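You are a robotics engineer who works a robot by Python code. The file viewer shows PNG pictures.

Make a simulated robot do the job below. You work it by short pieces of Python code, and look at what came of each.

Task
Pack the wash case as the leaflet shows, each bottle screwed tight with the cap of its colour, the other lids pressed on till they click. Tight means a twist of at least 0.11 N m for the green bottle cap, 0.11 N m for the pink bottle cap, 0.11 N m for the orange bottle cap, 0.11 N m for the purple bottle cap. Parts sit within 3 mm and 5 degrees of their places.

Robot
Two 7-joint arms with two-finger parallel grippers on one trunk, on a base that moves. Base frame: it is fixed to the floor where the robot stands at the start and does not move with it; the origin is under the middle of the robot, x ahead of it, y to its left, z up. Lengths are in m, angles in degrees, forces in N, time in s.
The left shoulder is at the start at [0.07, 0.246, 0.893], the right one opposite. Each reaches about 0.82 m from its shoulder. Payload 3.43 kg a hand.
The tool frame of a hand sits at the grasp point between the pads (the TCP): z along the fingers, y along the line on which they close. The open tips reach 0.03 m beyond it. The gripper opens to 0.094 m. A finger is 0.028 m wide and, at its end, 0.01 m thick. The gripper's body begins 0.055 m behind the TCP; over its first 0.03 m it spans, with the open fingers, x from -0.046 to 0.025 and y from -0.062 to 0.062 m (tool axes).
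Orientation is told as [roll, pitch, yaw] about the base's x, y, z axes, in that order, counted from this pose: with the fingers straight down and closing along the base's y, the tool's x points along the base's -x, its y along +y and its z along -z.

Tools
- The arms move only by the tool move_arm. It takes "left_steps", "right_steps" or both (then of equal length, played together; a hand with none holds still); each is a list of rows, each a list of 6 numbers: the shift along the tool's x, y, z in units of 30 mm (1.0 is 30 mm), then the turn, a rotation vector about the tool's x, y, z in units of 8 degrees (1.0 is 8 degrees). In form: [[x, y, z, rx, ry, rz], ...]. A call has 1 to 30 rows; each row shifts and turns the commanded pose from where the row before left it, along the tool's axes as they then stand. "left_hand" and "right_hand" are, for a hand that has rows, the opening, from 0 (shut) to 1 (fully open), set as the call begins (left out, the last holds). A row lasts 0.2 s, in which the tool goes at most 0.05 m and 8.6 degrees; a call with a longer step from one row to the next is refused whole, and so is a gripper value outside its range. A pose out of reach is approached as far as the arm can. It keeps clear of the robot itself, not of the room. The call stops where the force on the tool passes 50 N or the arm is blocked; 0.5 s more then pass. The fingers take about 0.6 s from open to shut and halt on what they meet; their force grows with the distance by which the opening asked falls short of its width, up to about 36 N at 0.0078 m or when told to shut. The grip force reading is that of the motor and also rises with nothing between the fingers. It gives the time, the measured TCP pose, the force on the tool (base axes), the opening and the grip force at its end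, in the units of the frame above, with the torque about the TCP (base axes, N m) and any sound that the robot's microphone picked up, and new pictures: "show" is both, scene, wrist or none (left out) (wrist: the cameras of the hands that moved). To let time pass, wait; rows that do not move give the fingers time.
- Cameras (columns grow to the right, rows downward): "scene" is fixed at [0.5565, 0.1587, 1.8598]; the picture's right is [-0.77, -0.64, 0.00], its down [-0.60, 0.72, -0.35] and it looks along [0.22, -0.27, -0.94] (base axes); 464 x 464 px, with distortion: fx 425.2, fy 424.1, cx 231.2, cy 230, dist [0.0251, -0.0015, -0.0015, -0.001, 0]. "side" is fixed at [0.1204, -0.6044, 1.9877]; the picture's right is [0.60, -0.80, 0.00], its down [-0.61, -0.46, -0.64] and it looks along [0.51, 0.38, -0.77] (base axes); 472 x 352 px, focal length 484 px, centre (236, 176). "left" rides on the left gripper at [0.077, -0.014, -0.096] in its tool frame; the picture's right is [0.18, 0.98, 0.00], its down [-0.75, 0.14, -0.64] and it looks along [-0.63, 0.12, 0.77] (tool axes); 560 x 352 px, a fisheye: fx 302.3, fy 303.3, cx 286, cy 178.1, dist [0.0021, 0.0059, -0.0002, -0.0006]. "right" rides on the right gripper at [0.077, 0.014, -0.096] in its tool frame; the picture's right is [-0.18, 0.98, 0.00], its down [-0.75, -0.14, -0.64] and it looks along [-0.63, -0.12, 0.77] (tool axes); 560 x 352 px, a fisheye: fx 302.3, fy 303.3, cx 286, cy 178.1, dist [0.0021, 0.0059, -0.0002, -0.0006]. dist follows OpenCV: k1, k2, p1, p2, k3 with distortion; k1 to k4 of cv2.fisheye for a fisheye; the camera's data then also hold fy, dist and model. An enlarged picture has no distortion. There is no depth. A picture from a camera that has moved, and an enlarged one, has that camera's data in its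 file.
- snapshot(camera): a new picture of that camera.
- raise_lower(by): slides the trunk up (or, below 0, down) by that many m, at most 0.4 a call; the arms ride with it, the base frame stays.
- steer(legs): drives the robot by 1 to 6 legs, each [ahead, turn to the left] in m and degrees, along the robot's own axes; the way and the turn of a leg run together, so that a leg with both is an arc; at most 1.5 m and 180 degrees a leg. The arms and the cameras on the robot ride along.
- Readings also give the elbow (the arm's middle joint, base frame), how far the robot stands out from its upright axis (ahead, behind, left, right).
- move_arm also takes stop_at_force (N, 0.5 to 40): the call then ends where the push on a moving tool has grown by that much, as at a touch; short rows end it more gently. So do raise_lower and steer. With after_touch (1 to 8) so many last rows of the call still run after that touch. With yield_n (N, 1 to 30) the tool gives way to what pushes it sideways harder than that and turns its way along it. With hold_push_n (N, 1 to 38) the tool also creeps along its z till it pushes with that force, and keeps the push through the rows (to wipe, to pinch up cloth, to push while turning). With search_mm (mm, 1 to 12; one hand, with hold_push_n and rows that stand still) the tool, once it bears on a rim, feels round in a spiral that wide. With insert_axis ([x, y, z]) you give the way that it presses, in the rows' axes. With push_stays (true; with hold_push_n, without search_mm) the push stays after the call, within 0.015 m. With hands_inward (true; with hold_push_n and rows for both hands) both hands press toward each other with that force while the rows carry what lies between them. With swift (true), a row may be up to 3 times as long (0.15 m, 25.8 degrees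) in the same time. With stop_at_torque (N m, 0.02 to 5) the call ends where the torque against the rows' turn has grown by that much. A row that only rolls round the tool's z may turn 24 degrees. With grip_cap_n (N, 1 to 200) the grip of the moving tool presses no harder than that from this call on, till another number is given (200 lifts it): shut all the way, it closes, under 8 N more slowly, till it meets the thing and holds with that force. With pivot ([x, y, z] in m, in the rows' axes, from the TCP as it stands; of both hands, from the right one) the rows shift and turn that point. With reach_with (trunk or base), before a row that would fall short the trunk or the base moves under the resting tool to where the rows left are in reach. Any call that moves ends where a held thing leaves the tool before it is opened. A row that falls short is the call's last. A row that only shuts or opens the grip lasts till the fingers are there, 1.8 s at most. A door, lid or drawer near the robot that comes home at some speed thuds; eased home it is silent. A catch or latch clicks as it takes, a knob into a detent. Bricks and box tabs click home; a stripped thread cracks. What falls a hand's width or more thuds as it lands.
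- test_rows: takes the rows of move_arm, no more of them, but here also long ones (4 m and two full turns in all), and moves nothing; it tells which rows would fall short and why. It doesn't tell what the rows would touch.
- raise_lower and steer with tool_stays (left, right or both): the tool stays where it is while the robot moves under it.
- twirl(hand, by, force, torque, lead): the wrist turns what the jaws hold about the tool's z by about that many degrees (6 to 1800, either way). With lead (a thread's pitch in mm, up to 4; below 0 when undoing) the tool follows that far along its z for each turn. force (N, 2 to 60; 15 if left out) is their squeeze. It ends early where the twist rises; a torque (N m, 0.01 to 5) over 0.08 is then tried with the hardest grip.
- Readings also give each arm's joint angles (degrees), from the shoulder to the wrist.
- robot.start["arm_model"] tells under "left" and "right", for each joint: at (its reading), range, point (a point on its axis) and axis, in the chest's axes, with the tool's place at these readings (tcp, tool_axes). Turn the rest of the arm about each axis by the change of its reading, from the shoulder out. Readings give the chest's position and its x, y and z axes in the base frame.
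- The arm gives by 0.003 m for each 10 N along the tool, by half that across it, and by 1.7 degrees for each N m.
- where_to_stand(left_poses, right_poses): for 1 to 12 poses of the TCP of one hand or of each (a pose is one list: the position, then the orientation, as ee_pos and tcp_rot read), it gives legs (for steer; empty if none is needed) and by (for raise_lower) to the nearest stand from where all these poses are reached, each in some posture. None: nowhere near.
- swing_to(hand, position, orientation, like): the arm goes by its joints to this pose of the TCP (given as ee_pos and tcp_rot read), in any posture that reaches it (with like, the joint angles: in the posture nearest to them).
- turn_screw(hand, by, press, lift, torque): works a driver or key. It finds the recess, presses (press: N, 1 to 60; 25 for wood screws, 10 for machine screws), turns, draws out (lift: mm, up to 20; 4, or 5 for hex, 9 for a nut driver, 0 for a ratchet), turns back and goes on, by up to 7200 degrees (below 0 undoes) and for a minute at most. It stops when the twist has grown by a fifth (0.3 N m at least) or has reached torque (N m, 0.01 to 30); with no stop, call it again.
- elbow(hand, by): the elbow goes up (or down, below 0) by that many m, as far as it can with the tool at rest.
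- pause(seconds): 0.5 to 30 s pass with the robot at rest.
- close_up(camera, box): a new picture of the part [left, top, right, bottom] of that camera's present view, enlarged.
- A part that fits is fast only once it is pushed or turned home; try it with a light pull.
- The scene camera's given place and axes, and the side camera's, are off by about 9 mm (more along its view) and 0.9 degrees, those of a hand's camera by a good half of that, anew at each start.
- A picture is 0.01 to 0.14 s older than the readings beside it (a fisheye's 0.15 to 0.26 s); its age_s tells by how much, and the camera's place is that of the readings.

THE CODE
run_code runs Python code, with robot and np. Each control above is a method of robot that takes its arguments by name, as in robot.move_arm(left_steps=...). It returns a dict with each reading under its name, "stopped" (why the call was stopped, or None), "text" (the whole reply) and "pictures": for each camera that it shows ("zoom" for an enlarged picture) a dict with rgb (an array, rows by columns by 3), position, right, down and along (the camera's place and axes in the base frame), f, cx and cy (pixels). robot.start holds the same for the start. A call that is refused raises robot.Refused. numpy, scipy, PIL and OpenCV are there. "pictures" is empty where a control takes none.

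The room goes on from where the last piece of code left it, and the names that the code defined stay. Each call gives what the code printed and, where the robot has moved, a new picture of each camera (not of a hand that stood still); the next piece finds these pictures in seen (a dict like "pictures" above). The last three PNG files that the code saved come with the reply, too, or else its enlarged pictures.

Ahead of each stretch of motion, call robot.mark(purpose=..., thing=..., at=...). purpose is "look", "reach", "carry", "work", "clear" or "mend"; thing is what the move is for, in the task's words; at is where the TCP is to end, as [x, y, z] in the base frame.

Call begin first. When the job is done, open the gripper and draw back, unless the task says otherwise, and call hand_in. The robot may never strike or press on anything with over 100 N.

Request:
begin()

```text
The code runs in /workdir/runs/start0.
time: 0.0
left_ee_pos: [0.5118, 0.212, 1.0618]
left_tcp_rot: [0.0, 0.1, 0.1]
left_wrist_force: [0.3, 0.3, -0.1]
left_moment: [0.02, 0.03, 0.01]
left_width: 0.0939
left_grip_force: 0.0
left_joint angles: [160.5, 4.4, 13.6, 60.2, 36.3, -126.9, 54.7]
left_elbow: [0.1927, 0.2608, 1.1524]
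right_ee_pos: [0.3566, -0.231, 1.1184]
right_tcp_rot: [0.1, 0.0, 0.1]
right_wrist_force: [0.1, -0.8, -0.7]
right_moment: [0.01, 0.02, -0.02]
right_width: 0.094
right_grip_force: 0.2
right_joint angles: [169.6, 37.9, 55.1, 83.9, 40.1, -163.9, 115.1]
right_elbow: [0.1372, -0.4058, 1.1284]
trunk travel left (down, up): [-0.473, 0.367]
robot x, y, heading: [0.0044, 0.0003, 0.3]
stands out: [0.572, 0.272, 0.321, 0.485]
chest position: [-0.0001, 0.0004, 0.8928]
chest axes: [[1.0, 0.0, -0.0001], [0.0, 1.0, 0.0], [0.0001, 0.0, 1.0]]
at 0 s; pictures: scene, right, left, side
```

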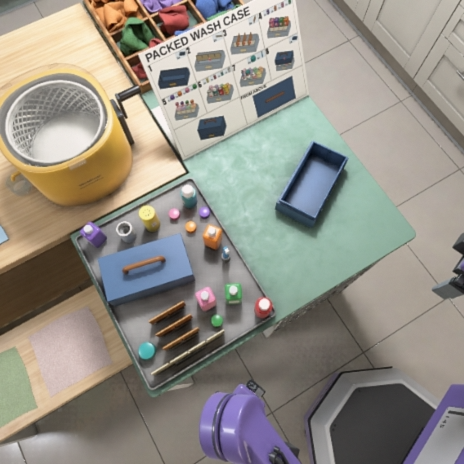

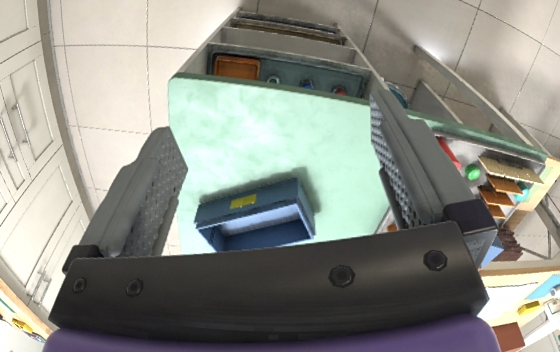

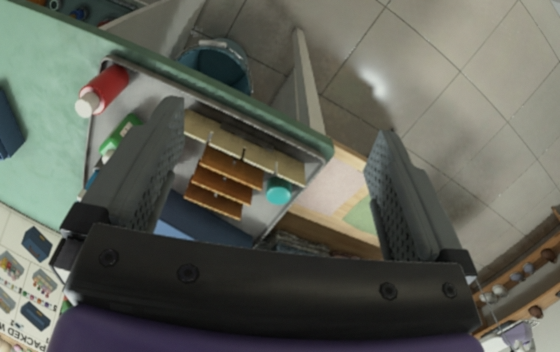

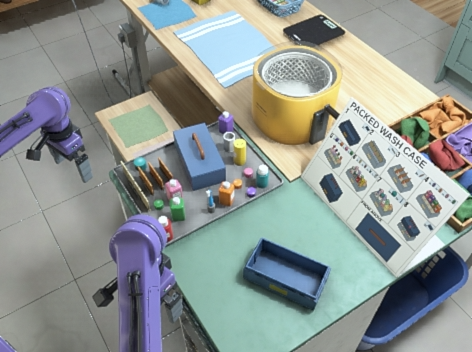

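```python
import json
print(robot.start.keys())
print(robot.start['text'])
for k,v in robot.start['pictures'].items():
    print(k,{a:(b if a!='rgb' else b.shape) for a,b in v.items()})
print(robot.start['arm_model'])
r=robot.close_up(camera='scene',box=[130,0,320,170])
r=robot.close_up(camera='side',box=[295,90,472,280])
```

```text
dict_keys(['stopped', 'text', 'time', 'left_ee_pos', 'left_tcp_rot', 'left_wrist_force', 'left_moment', 'left_width', 'left_grip_force', 'left_joint angles', 'left_elbow', 'right_ee_pos', 'right_tcp_rot', 'right_wrist_force', 'right_moment', 'right_width', 'right_grip_force', 'right_joint angles', 'right_elbow', 'trunk travel left (down, up)', 'robot x, y, heading', 'stands out', 'chest position', 'chest axes', 'pictures', 'arm_model'])
time: 0.0
left_ee_pos: [0.5118, 0.212, 1.0618]
left_tcp_rot: [0.0, 0.1, 0.1]
left_wrist_force: [0.3, 0.3, -0.1]
left_moment: [0.02, 0.03, 0.01]
left_width: 0.0939
left_grip_force: 0.0
left_joint angles: [160.5, 4.4, 13.6, 60.2, 36.3, -126.9, 54.7]
left_elbow: [0.1927, 0.2608, 1.1524]
right_ee_pos: [0.3566, -0.231, 1.1184]
right_tcp_rot: [0.1, 0.0, 0.1]
right_wrist_force: [0.1, -0.8, -0.7]
right_moment: [0.01, 0.02, -0.02]
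right_width: 0.094
right_grip_force: 0.2
right_joint angles: [169.6, 37.9, 55.1, 83.9, 40.1, -163.9, 115.1]
right_elbow: [0.1372, -0.4058, 1.1284]
trunk travel left (down, up): [-0.473, 0.367]
robot x, y, heading: [0.0044, 0.0003, 0.3]
stands out: [0.572, 0.272, 0.321, 0.485]
chest position: [-0.0001, 0.0004, 0.8928]
chest axes: [[1.0, 0.0, -0.0001], [0.0, 1.0, 0.0], [0.0001, 0.0, 1.0]]
scene {'position': array([0.5565, 0.1587, 1.8598]), 'right': array([-0.7716, -0.6361,  0.    ]), 'down': array([-0.5953,  0.7221, -0.3524]), 'along': array([ 0.2242, -0.2719, -0.9358]), 'f': 425.2, 'cx': 231.2, 'cy': 230.0, 'fy': 424.1, 'dist': array([ 0.0251, -0.0015, -0.0015, -0.001 ,  0.    ]), 'model': 'radial', 'age_s': 0.048, 'rgb': (464, 464, 3)}
right {'position': array([ 0.2799, -0.2177,  1.2147]), 'right': array([0.1823, 0.9832, 0.0022]), 'down': array([ 0.7517, -0.1409,  0.6443]), 'along': array([ 0.6338, -0.1157, -0.7647]), 'f': 302.3, 'cx': 286.0, 'cy': 178.1, 'fy': 303.3, 'dist': array([ 0.0021,  0.0059, -0.0002, -0.0006]), 'model': 'fisheye', 'age_s': 0.215, 'rgb': (352, 560, 3)}
left {'position': array([0.4357, 0.1982, 1.158 ]), 'right': array([-1.842e-01,  9.829e-01, -2.000e-04]), 'down': array([0.7538, 0.1414, 0.6417]), 'along': array([ 0.6307,  0.1181, -0.7669]), 'f': 302.3, 'cx': 286.0, 'cy': 178.1, 'fy': 303.3, 'dist': array([ 0.0021,  0.0059, -0.0002, -0.0006]), 'model': 'fisheye', 'age_s': 0.172, 'rgb': (352, 560, 3)}
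side {'position': array([ 0.1204, -0.6044,  1.9877]), 'right': array([ 0.6018, -0.7986,  0.    ]), 'down': array([-0.6143, -0.4629, -0.639 ]), 'along': array([ 0.5103,  0.3845, -0.7692]), 'f': 483.6, 'cx': 236.0, 'cy': 176.0, 'age_s': 0.037, 'rgb': (352, 472, 3)}
{'left': {'at': [160.48, 4.43, 13.55, 60.17, 36.27, -126.91, 54.69], 'range': [[-66.0, 170.0], [-23.0, 147.0], [-147.0, 147.0], [2.0, 144.0], [-164.0, 164.0], [-164.0, 164.0], [-172.0, 172.0]], 'point': [[0.0699, 0.1771, 0.0001], [0.0699, 0.2463, 0.0001], [0.0988, 0.253, 0.0817], [0.1937, 0.2618, 0.263], [0.292, 0.2496, 0.3132], [0.5117, 0.2123, 0.3588], [0.5117, 0.2123, 0.3038]], 'axis': [[0.0, -1.0, 0.0], [-0.9426, 0.0, 0.334], [-0.333, -0.0773, -0.9398], [0.1958, 0.9692, -0.1491], [-0.9658, 0.1642, -0.2006], [-0.7068, -0.5006, 0.4998], [-0.0005, -0.0001, 1.0]], 'slides': [False, False, False, False, False, False, False], 'tcp': [0.5118, 0.2123, 0.1688], 'tool_axes': [[-1.0, -0.0002, -0.0005], [-0.0002, 1.0, 0.0001], [0.0005, 0.0001, -1.0]]}, 'right': {'at': [169.6, 37.85, 55.09, 83.88, 40.12, -163.87, 115.09], 'range': [[-66.0, 170.0], [-23.0, 147.0], [-147.0, 147.0], [2.0, 144.0], [-164.0, 164.0], [-164.0, 164.0], [-172.0, 172.0]], 'point': [[0.0699, -0.177, 0.0001], [0.0699, -0.2462, 0.0001], [0.0823, -0.2995, 0.0675], [0.1305, -0.4047, 0.2366], [0.2039, -0.3629, 0.3088], [0.3551, -0.2314, 0.4162], [0.3553, -0.2313, 0.3612]], 'axis': [[0.0, -1.0, 0.0], [0.9836, 0.0, -0.1804], [0.1425, -0.6136, 0.7766], [-0.7432, 0.4519, 0.4934], [0.6651, 0.5785, 0.4722], [0.7846, 0.3691, -0.4981], [0.002, 0.0012, -1.0]], 'slides': [False, False, False, False, False, False, False], 'tcp': [0.3555, -0.2311, 0.2262], 'tool_axes': [[-1.0, -0.0016, -0.002], [-0.0016, 1.0, 0.0012], [0.002, 0.0012, -1.0]]}}
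at 0 s; pictures: 002_zoom.png, 003_zoom.png
```

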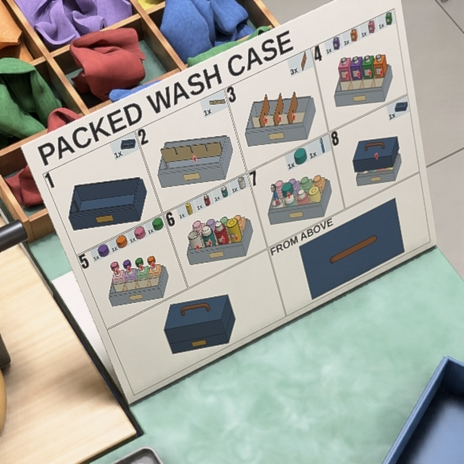

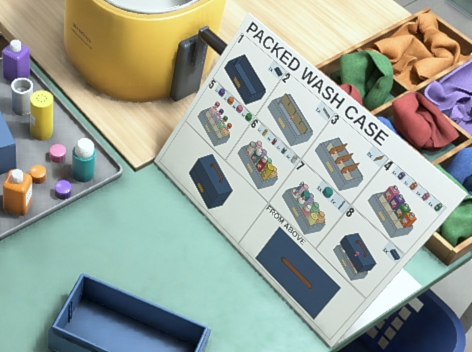

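```python
import cv2
from PIL import Image
def save(name,rgb,s=1):
    if s!=1: rgb=cv2.resize(rgb,None,fx=s,fy=s,interpolation=cv2.INTER_CUBIC)
    Image.fromarray(rgb).save(name)
def zoom(cam,box):
    r=robot.close_up(camera=cam,box=[float(b) for b in box]); return r['pictures']['zoom']
z1=zoom('scene',[140,35,220,115]); z2=zoom('scene',[220,0,300,80]); z3=zoom('scene',[190,55,270,135])
for i,z in enumerate([z1,z2,z3]): save(f'z{i}.png',z['rgb'],2)
print({a:(b if a!='rgb' else b.shape) for a,b in z1.items()})
```

```text
{'position': array([0.5565, 0.1587, 1.8598]), 'right': array([-0.7716, -0.6361,  0.    ]), 'down': array([-0.5953,  0.7221, -0.3524]), 'along': array([ 0.2242, -0.2719, -0.9358]), 'f': 2473.1, 'cx': 527.9, 'cy': 1130.0, 'age_s': 0.048, 'rgb': (464, 464, 3)}
at 0 s; pictures: z0.png, z1.png, z2.png
```

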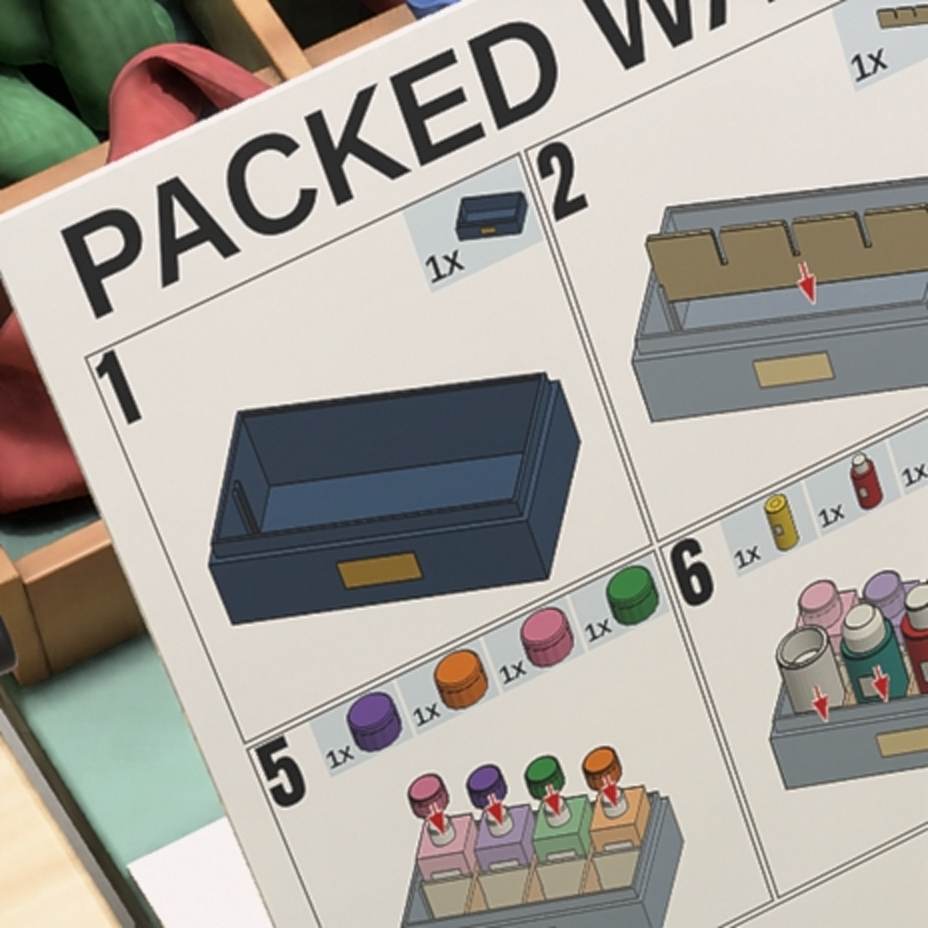

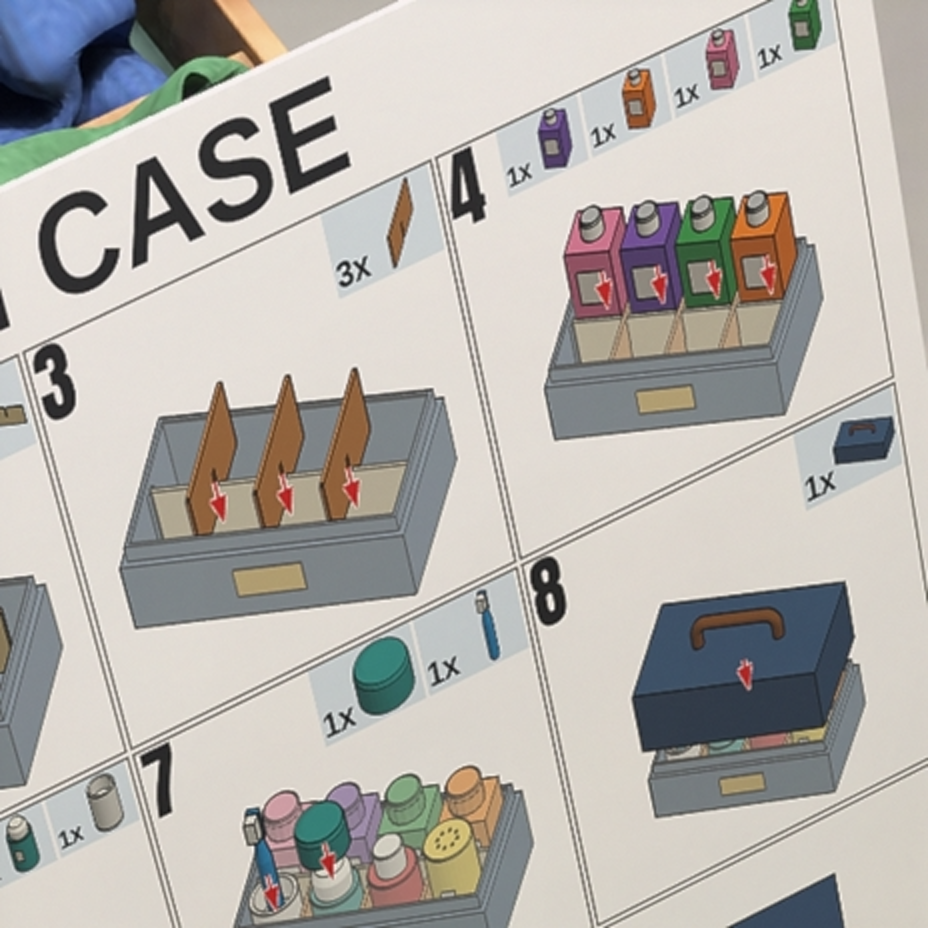

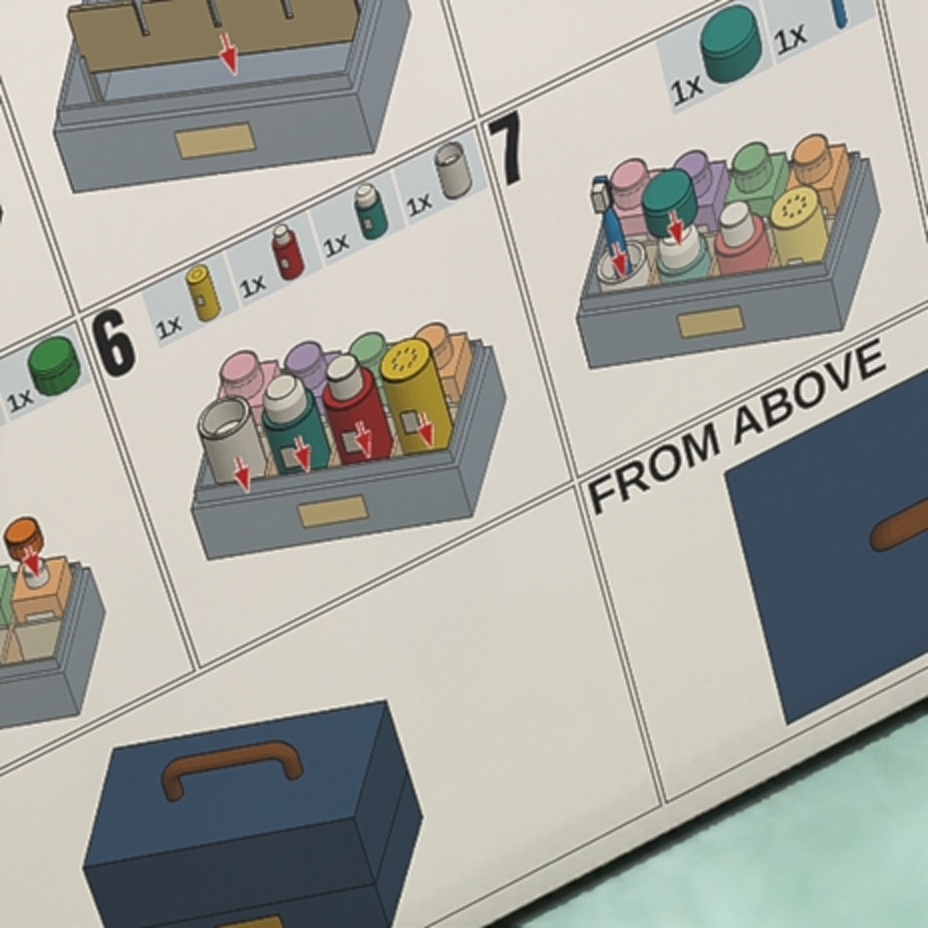

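```python
z1=zoom('scene',[60,170,290,400]); z2=zoom('side',[105,100,295,250]); z3=zoom('scene',[265,135,360,230])
for i,z in enumerate([z1,z2,z3]): save(f'z{i}.png',z['rgb'],2)
```

```text
at 0 s; pictures: z0.png, z1.png, z2.png
```

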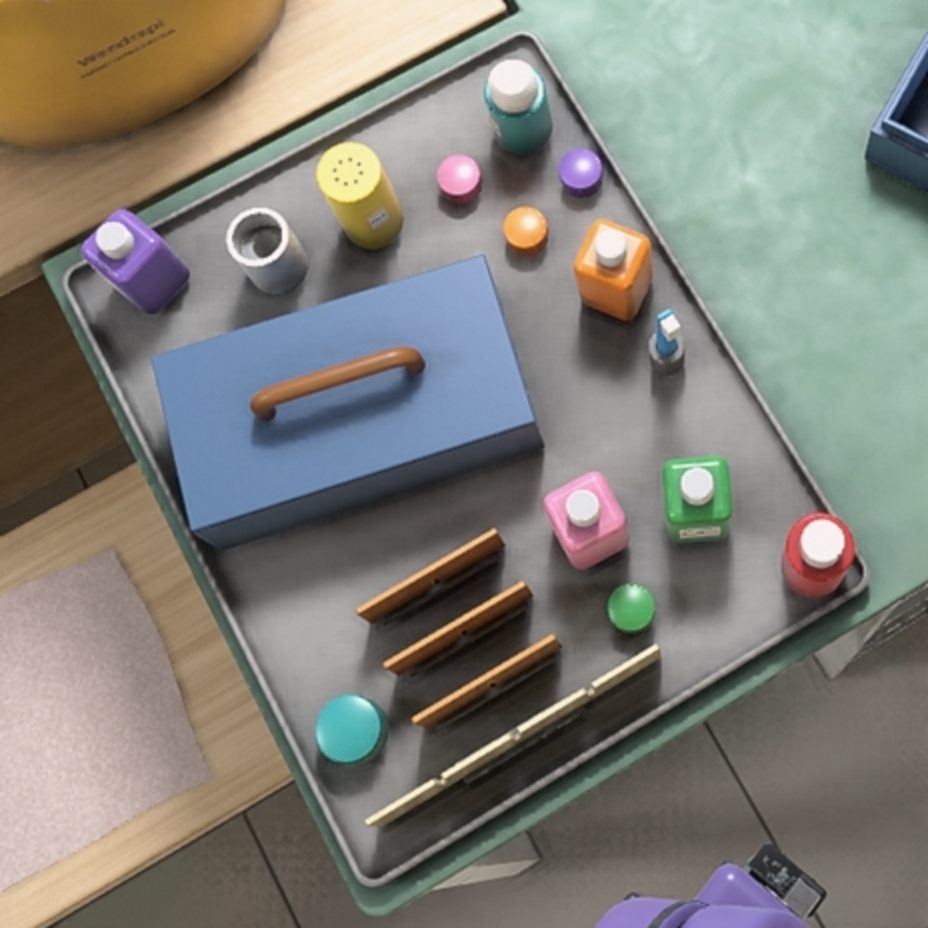

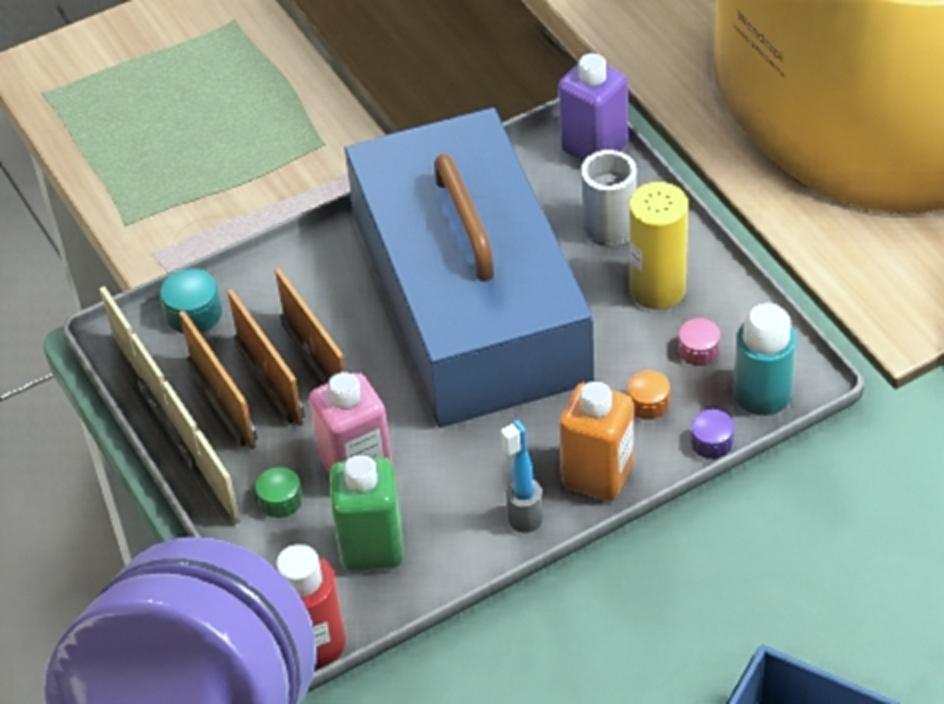

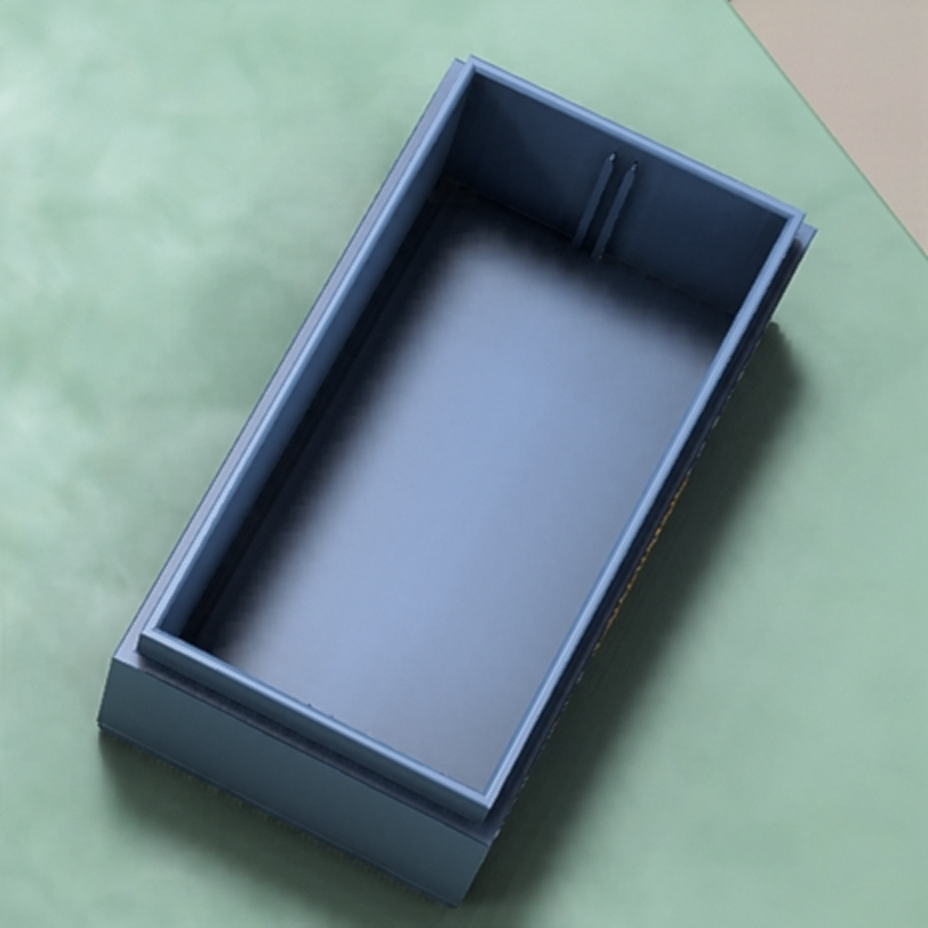

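```python
z1=zoom('scene',[255,0,305,50]); z2=zoom('scene',[195,68,245,118]); z3=zoom('scene',[228,48,278,98])
for i,z in enumerate([z1,z2,z3]): save(f'z{i}.png',z['rgb'],2)
```

```text
at 0 s; pictures: z0.png, z1.png, z2.png
```

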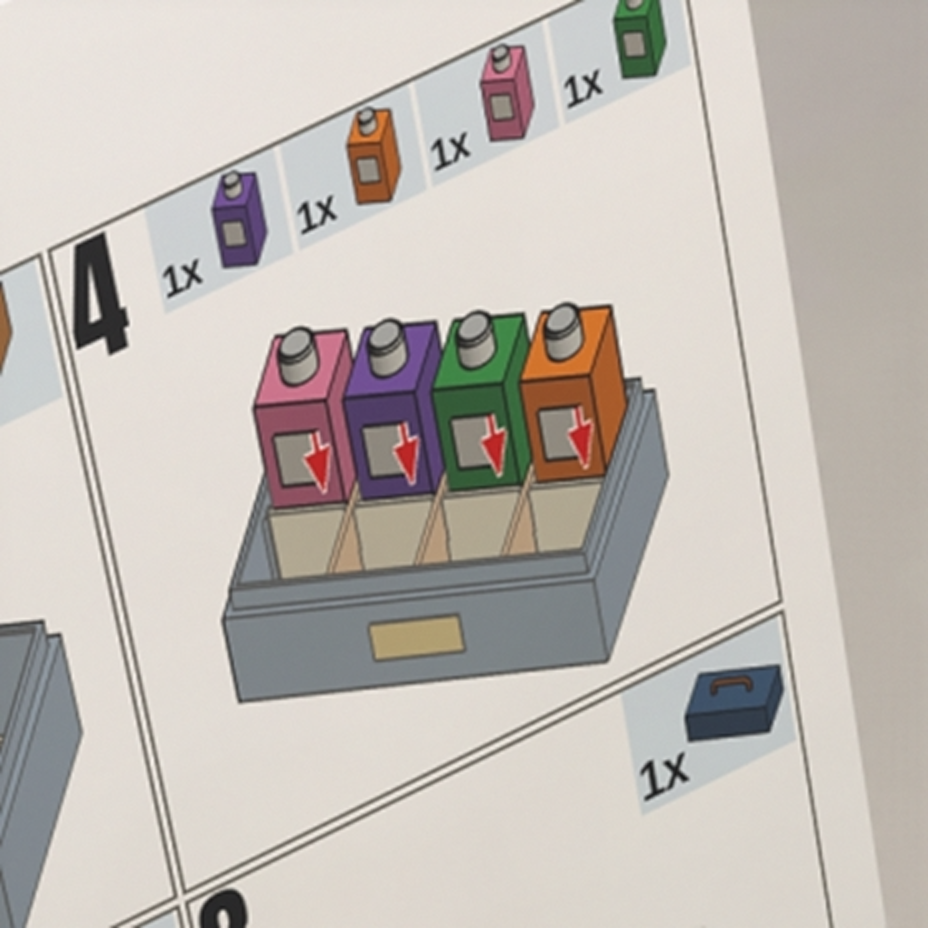

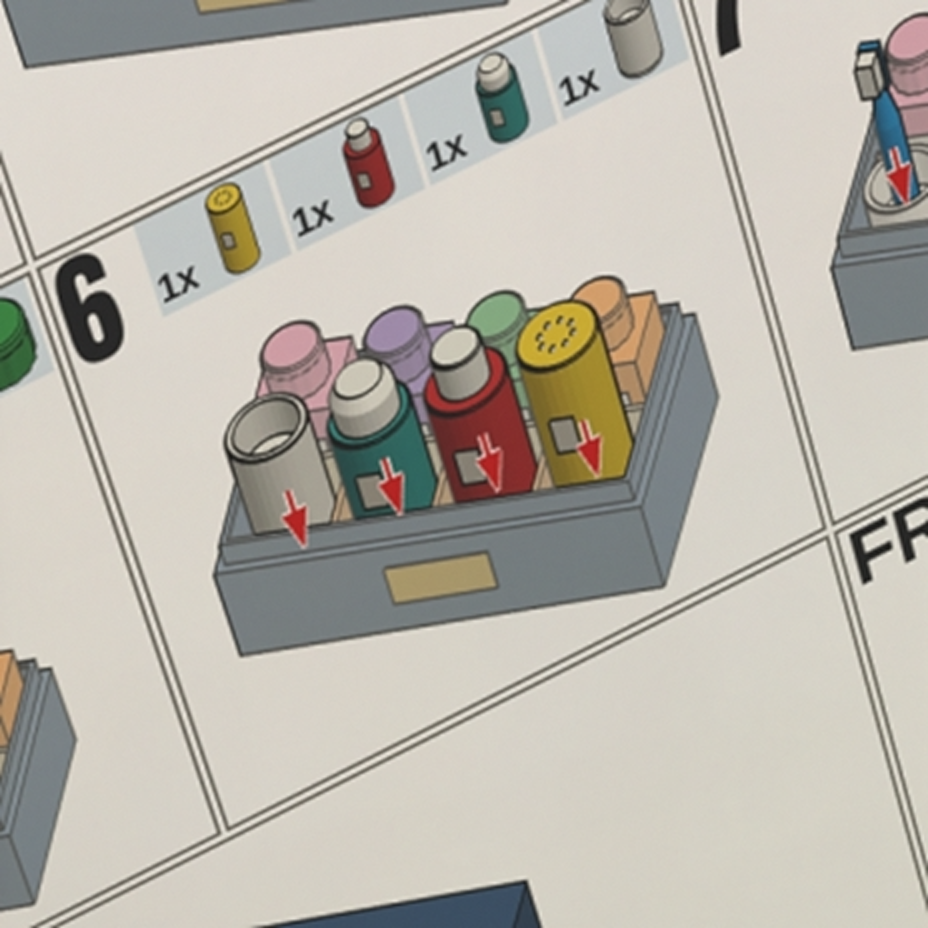

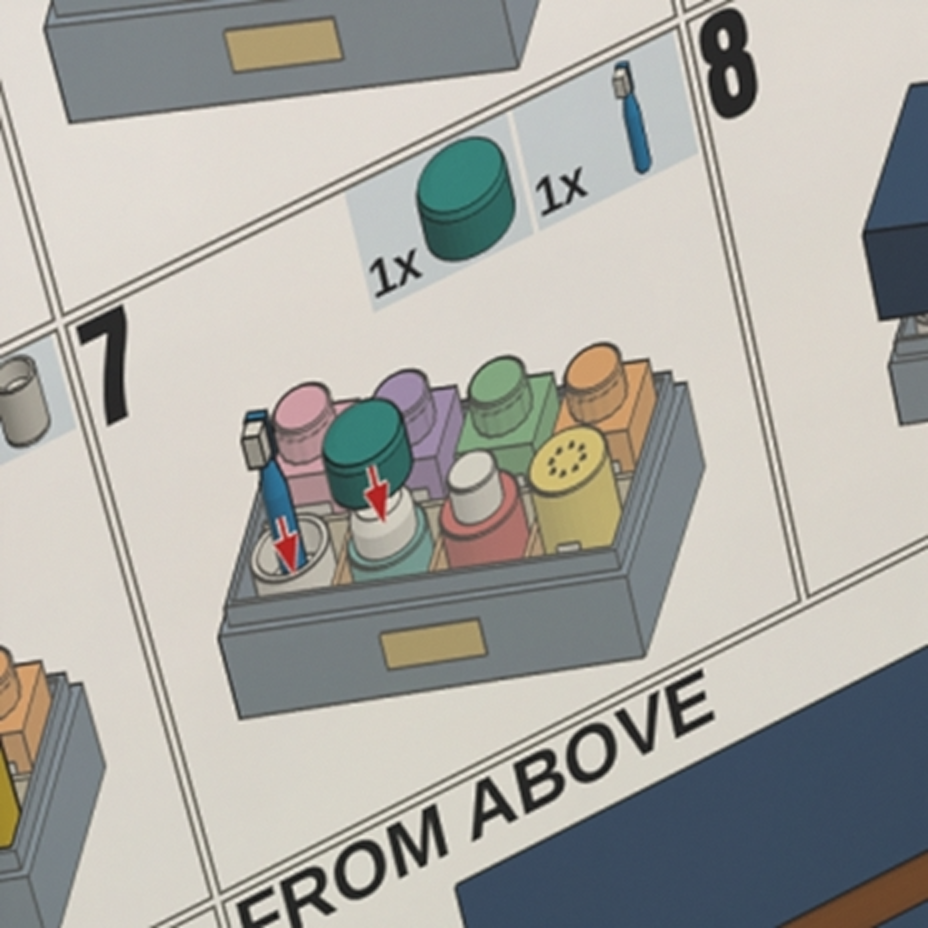

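```python
z1=zoom('side',[385,145,445,205]); z2=zoom('side',[355,118,415,178]); z3=zoom('scene',[168,40,228,100])
for i,z in enumerate([z1,z2,z3]): save(f'z{i}.png',z['rgb'],2)
```

```text
at 0 s; pictures: z0.png, z1.png, z2.png
```

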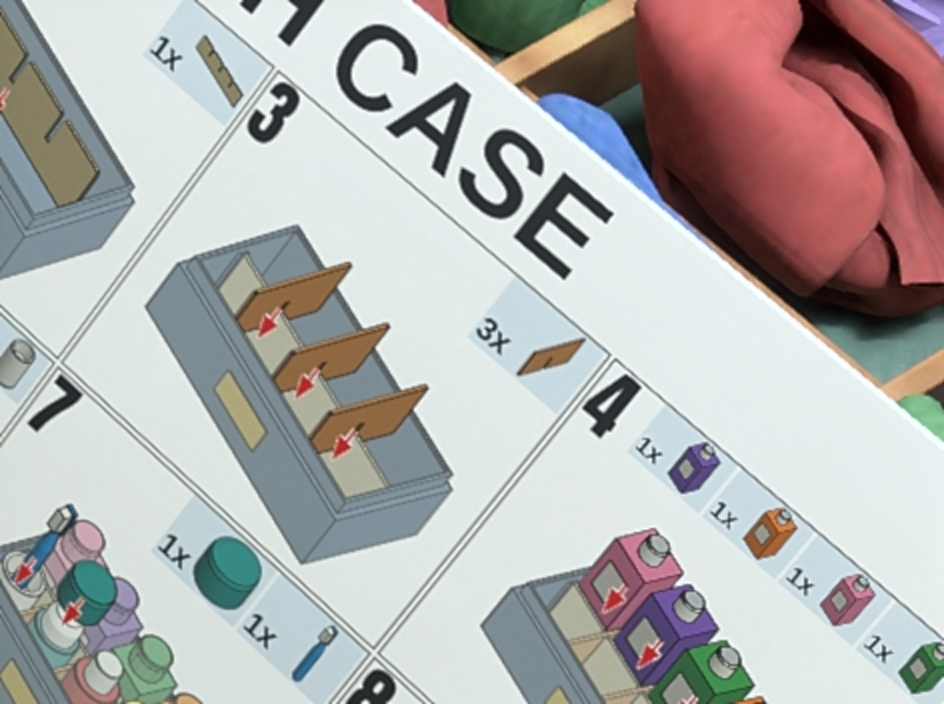

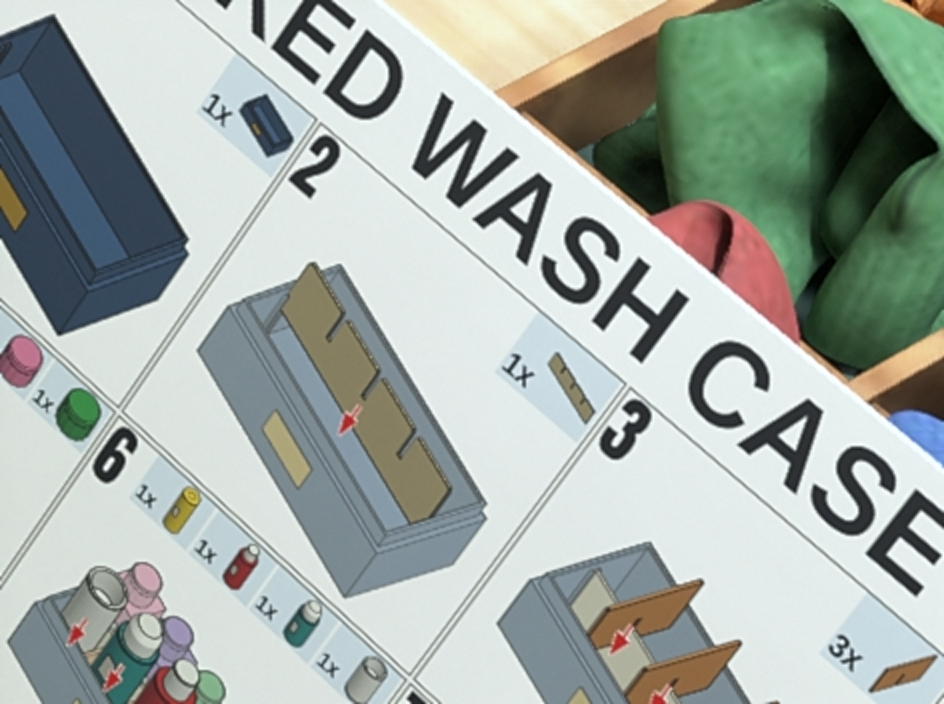

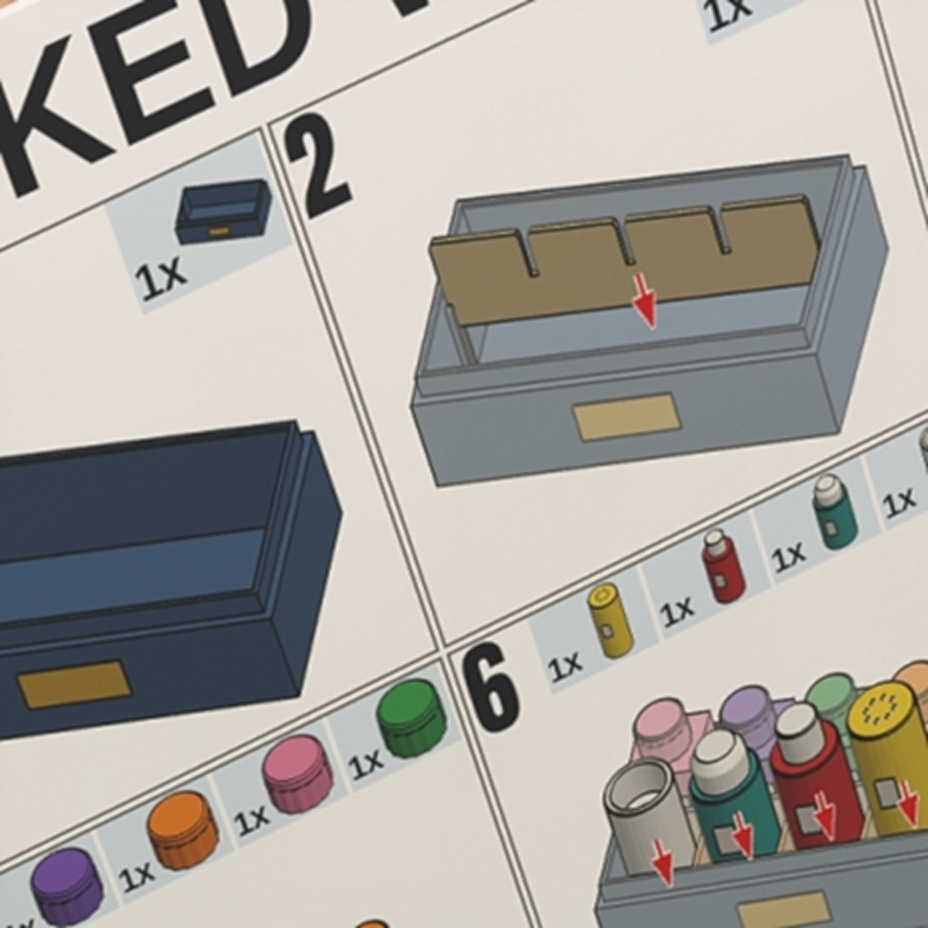

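```python
Z={}
Z['sc_div']=zoom('scene',[138,290,233,385]); Z['si_div']=zoom('side',[108,148,188,208]); Z['si_case']=zoom('side',[232,232,342,314])
for i,k in enumerate(['sc_div','si_div','si_case']): save(f'z{i}.png',Z[k]['rgb'],2)
```

```text
at 0 s; pictures: z0.png, z1.png, z2.png
```

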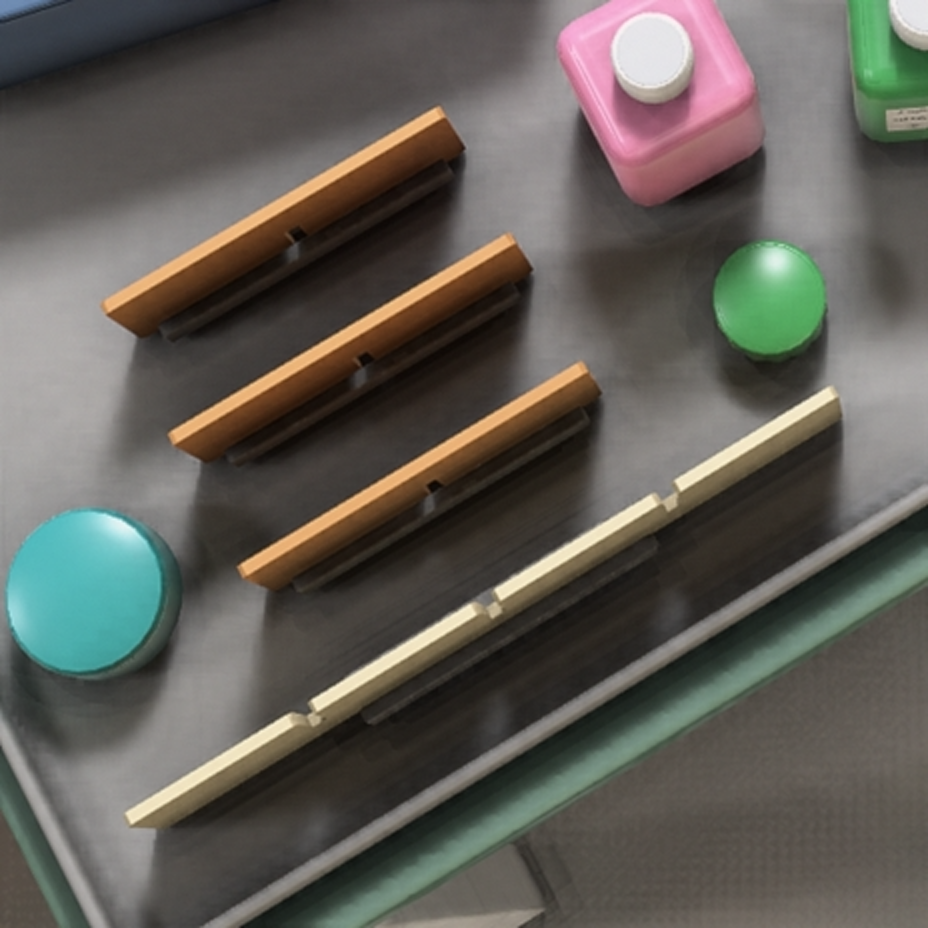

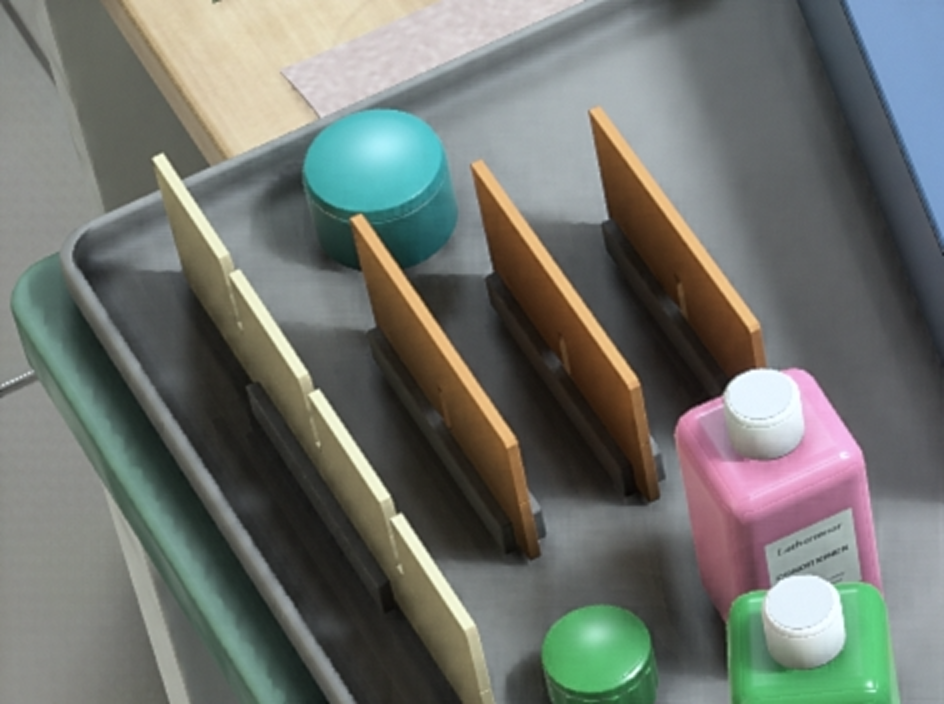

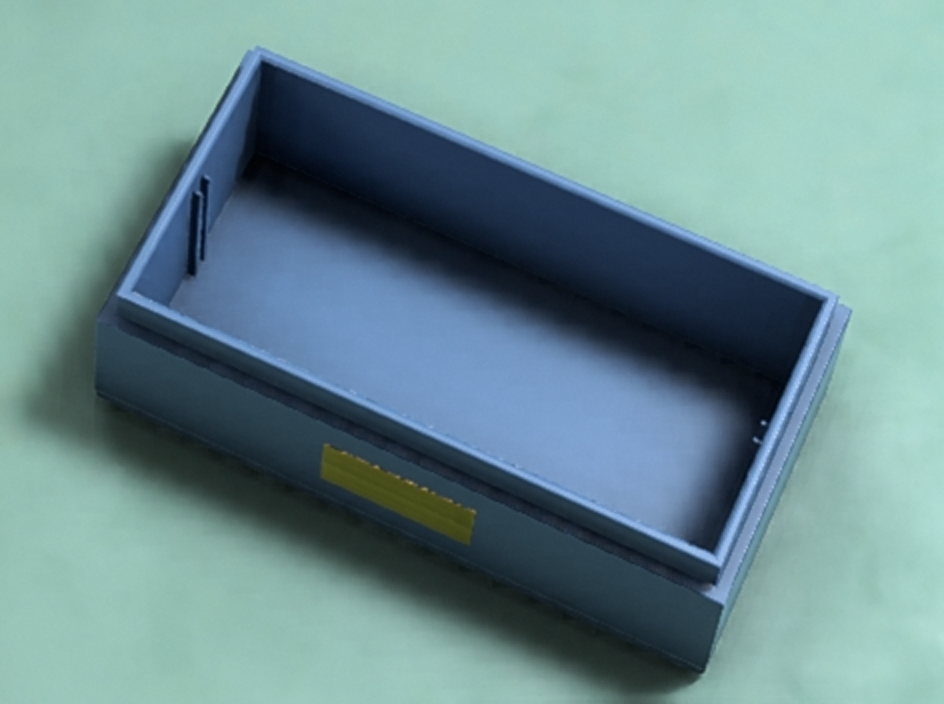

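```python
Z['l_div']=zoom('left',[160,100,330,250]); Z['r_case']=zoom('right',[180,165,330,265]); Z['r_div']=zoom('right',[430,120,560,270])
for i,k in enumerate(['l_div','r_case','r_div']): save(f'z{i}.png',Z[k]['rgb'],2); print({a:(b if a!='rgb' else b.shape) for a,b in Z[k].items()})
```

```text
{'position': array([0.4357, 0.1982, 1.158 ]), 'right': array([-1.842e-01,  9.829e-01, -2.000e-04]), 'down': array([0.7538, 0.1414, 0.6417]), 'along': array([ 0.6307,  0.1181, -0.7669]), 'f': 928.5, 'cx': 420.4, 'cy': 290.6, 'age_s': 0.172, 'rgb': (560, 560, 3)}
{'position': array([ 0.2799, -0.2177,  1.2147]), 'right': array([0.1823, 0.9832, 0.0022]), 'down': array([ 0.7517, -0.1409,  0.6443]), 'along': array([ 0.6338, -0.1157, -0.7647]), 'f': 1062.2, 'cx': 399.8, 'cy': 140.5, 'age_s': 0.215, 'rgb': (560, 560, 3)}
{'position': array([ 0.2799, -0.2177,  1.2147]), 'right': array([0.1823, 0.9832, 0.0022]), 'down': array([ 0.7517, -0.1409,  0.6443]), 'along': array([ 0.6338, -0.1157, -0.7647]), 'f': 691.7, 'cx': -357.2, 'cy': 220.6, 'age_s': 0.215, 'rgb': (560, 560, 3)}
at 0 s; pictures: z0.png, z1.png, z2.png
```

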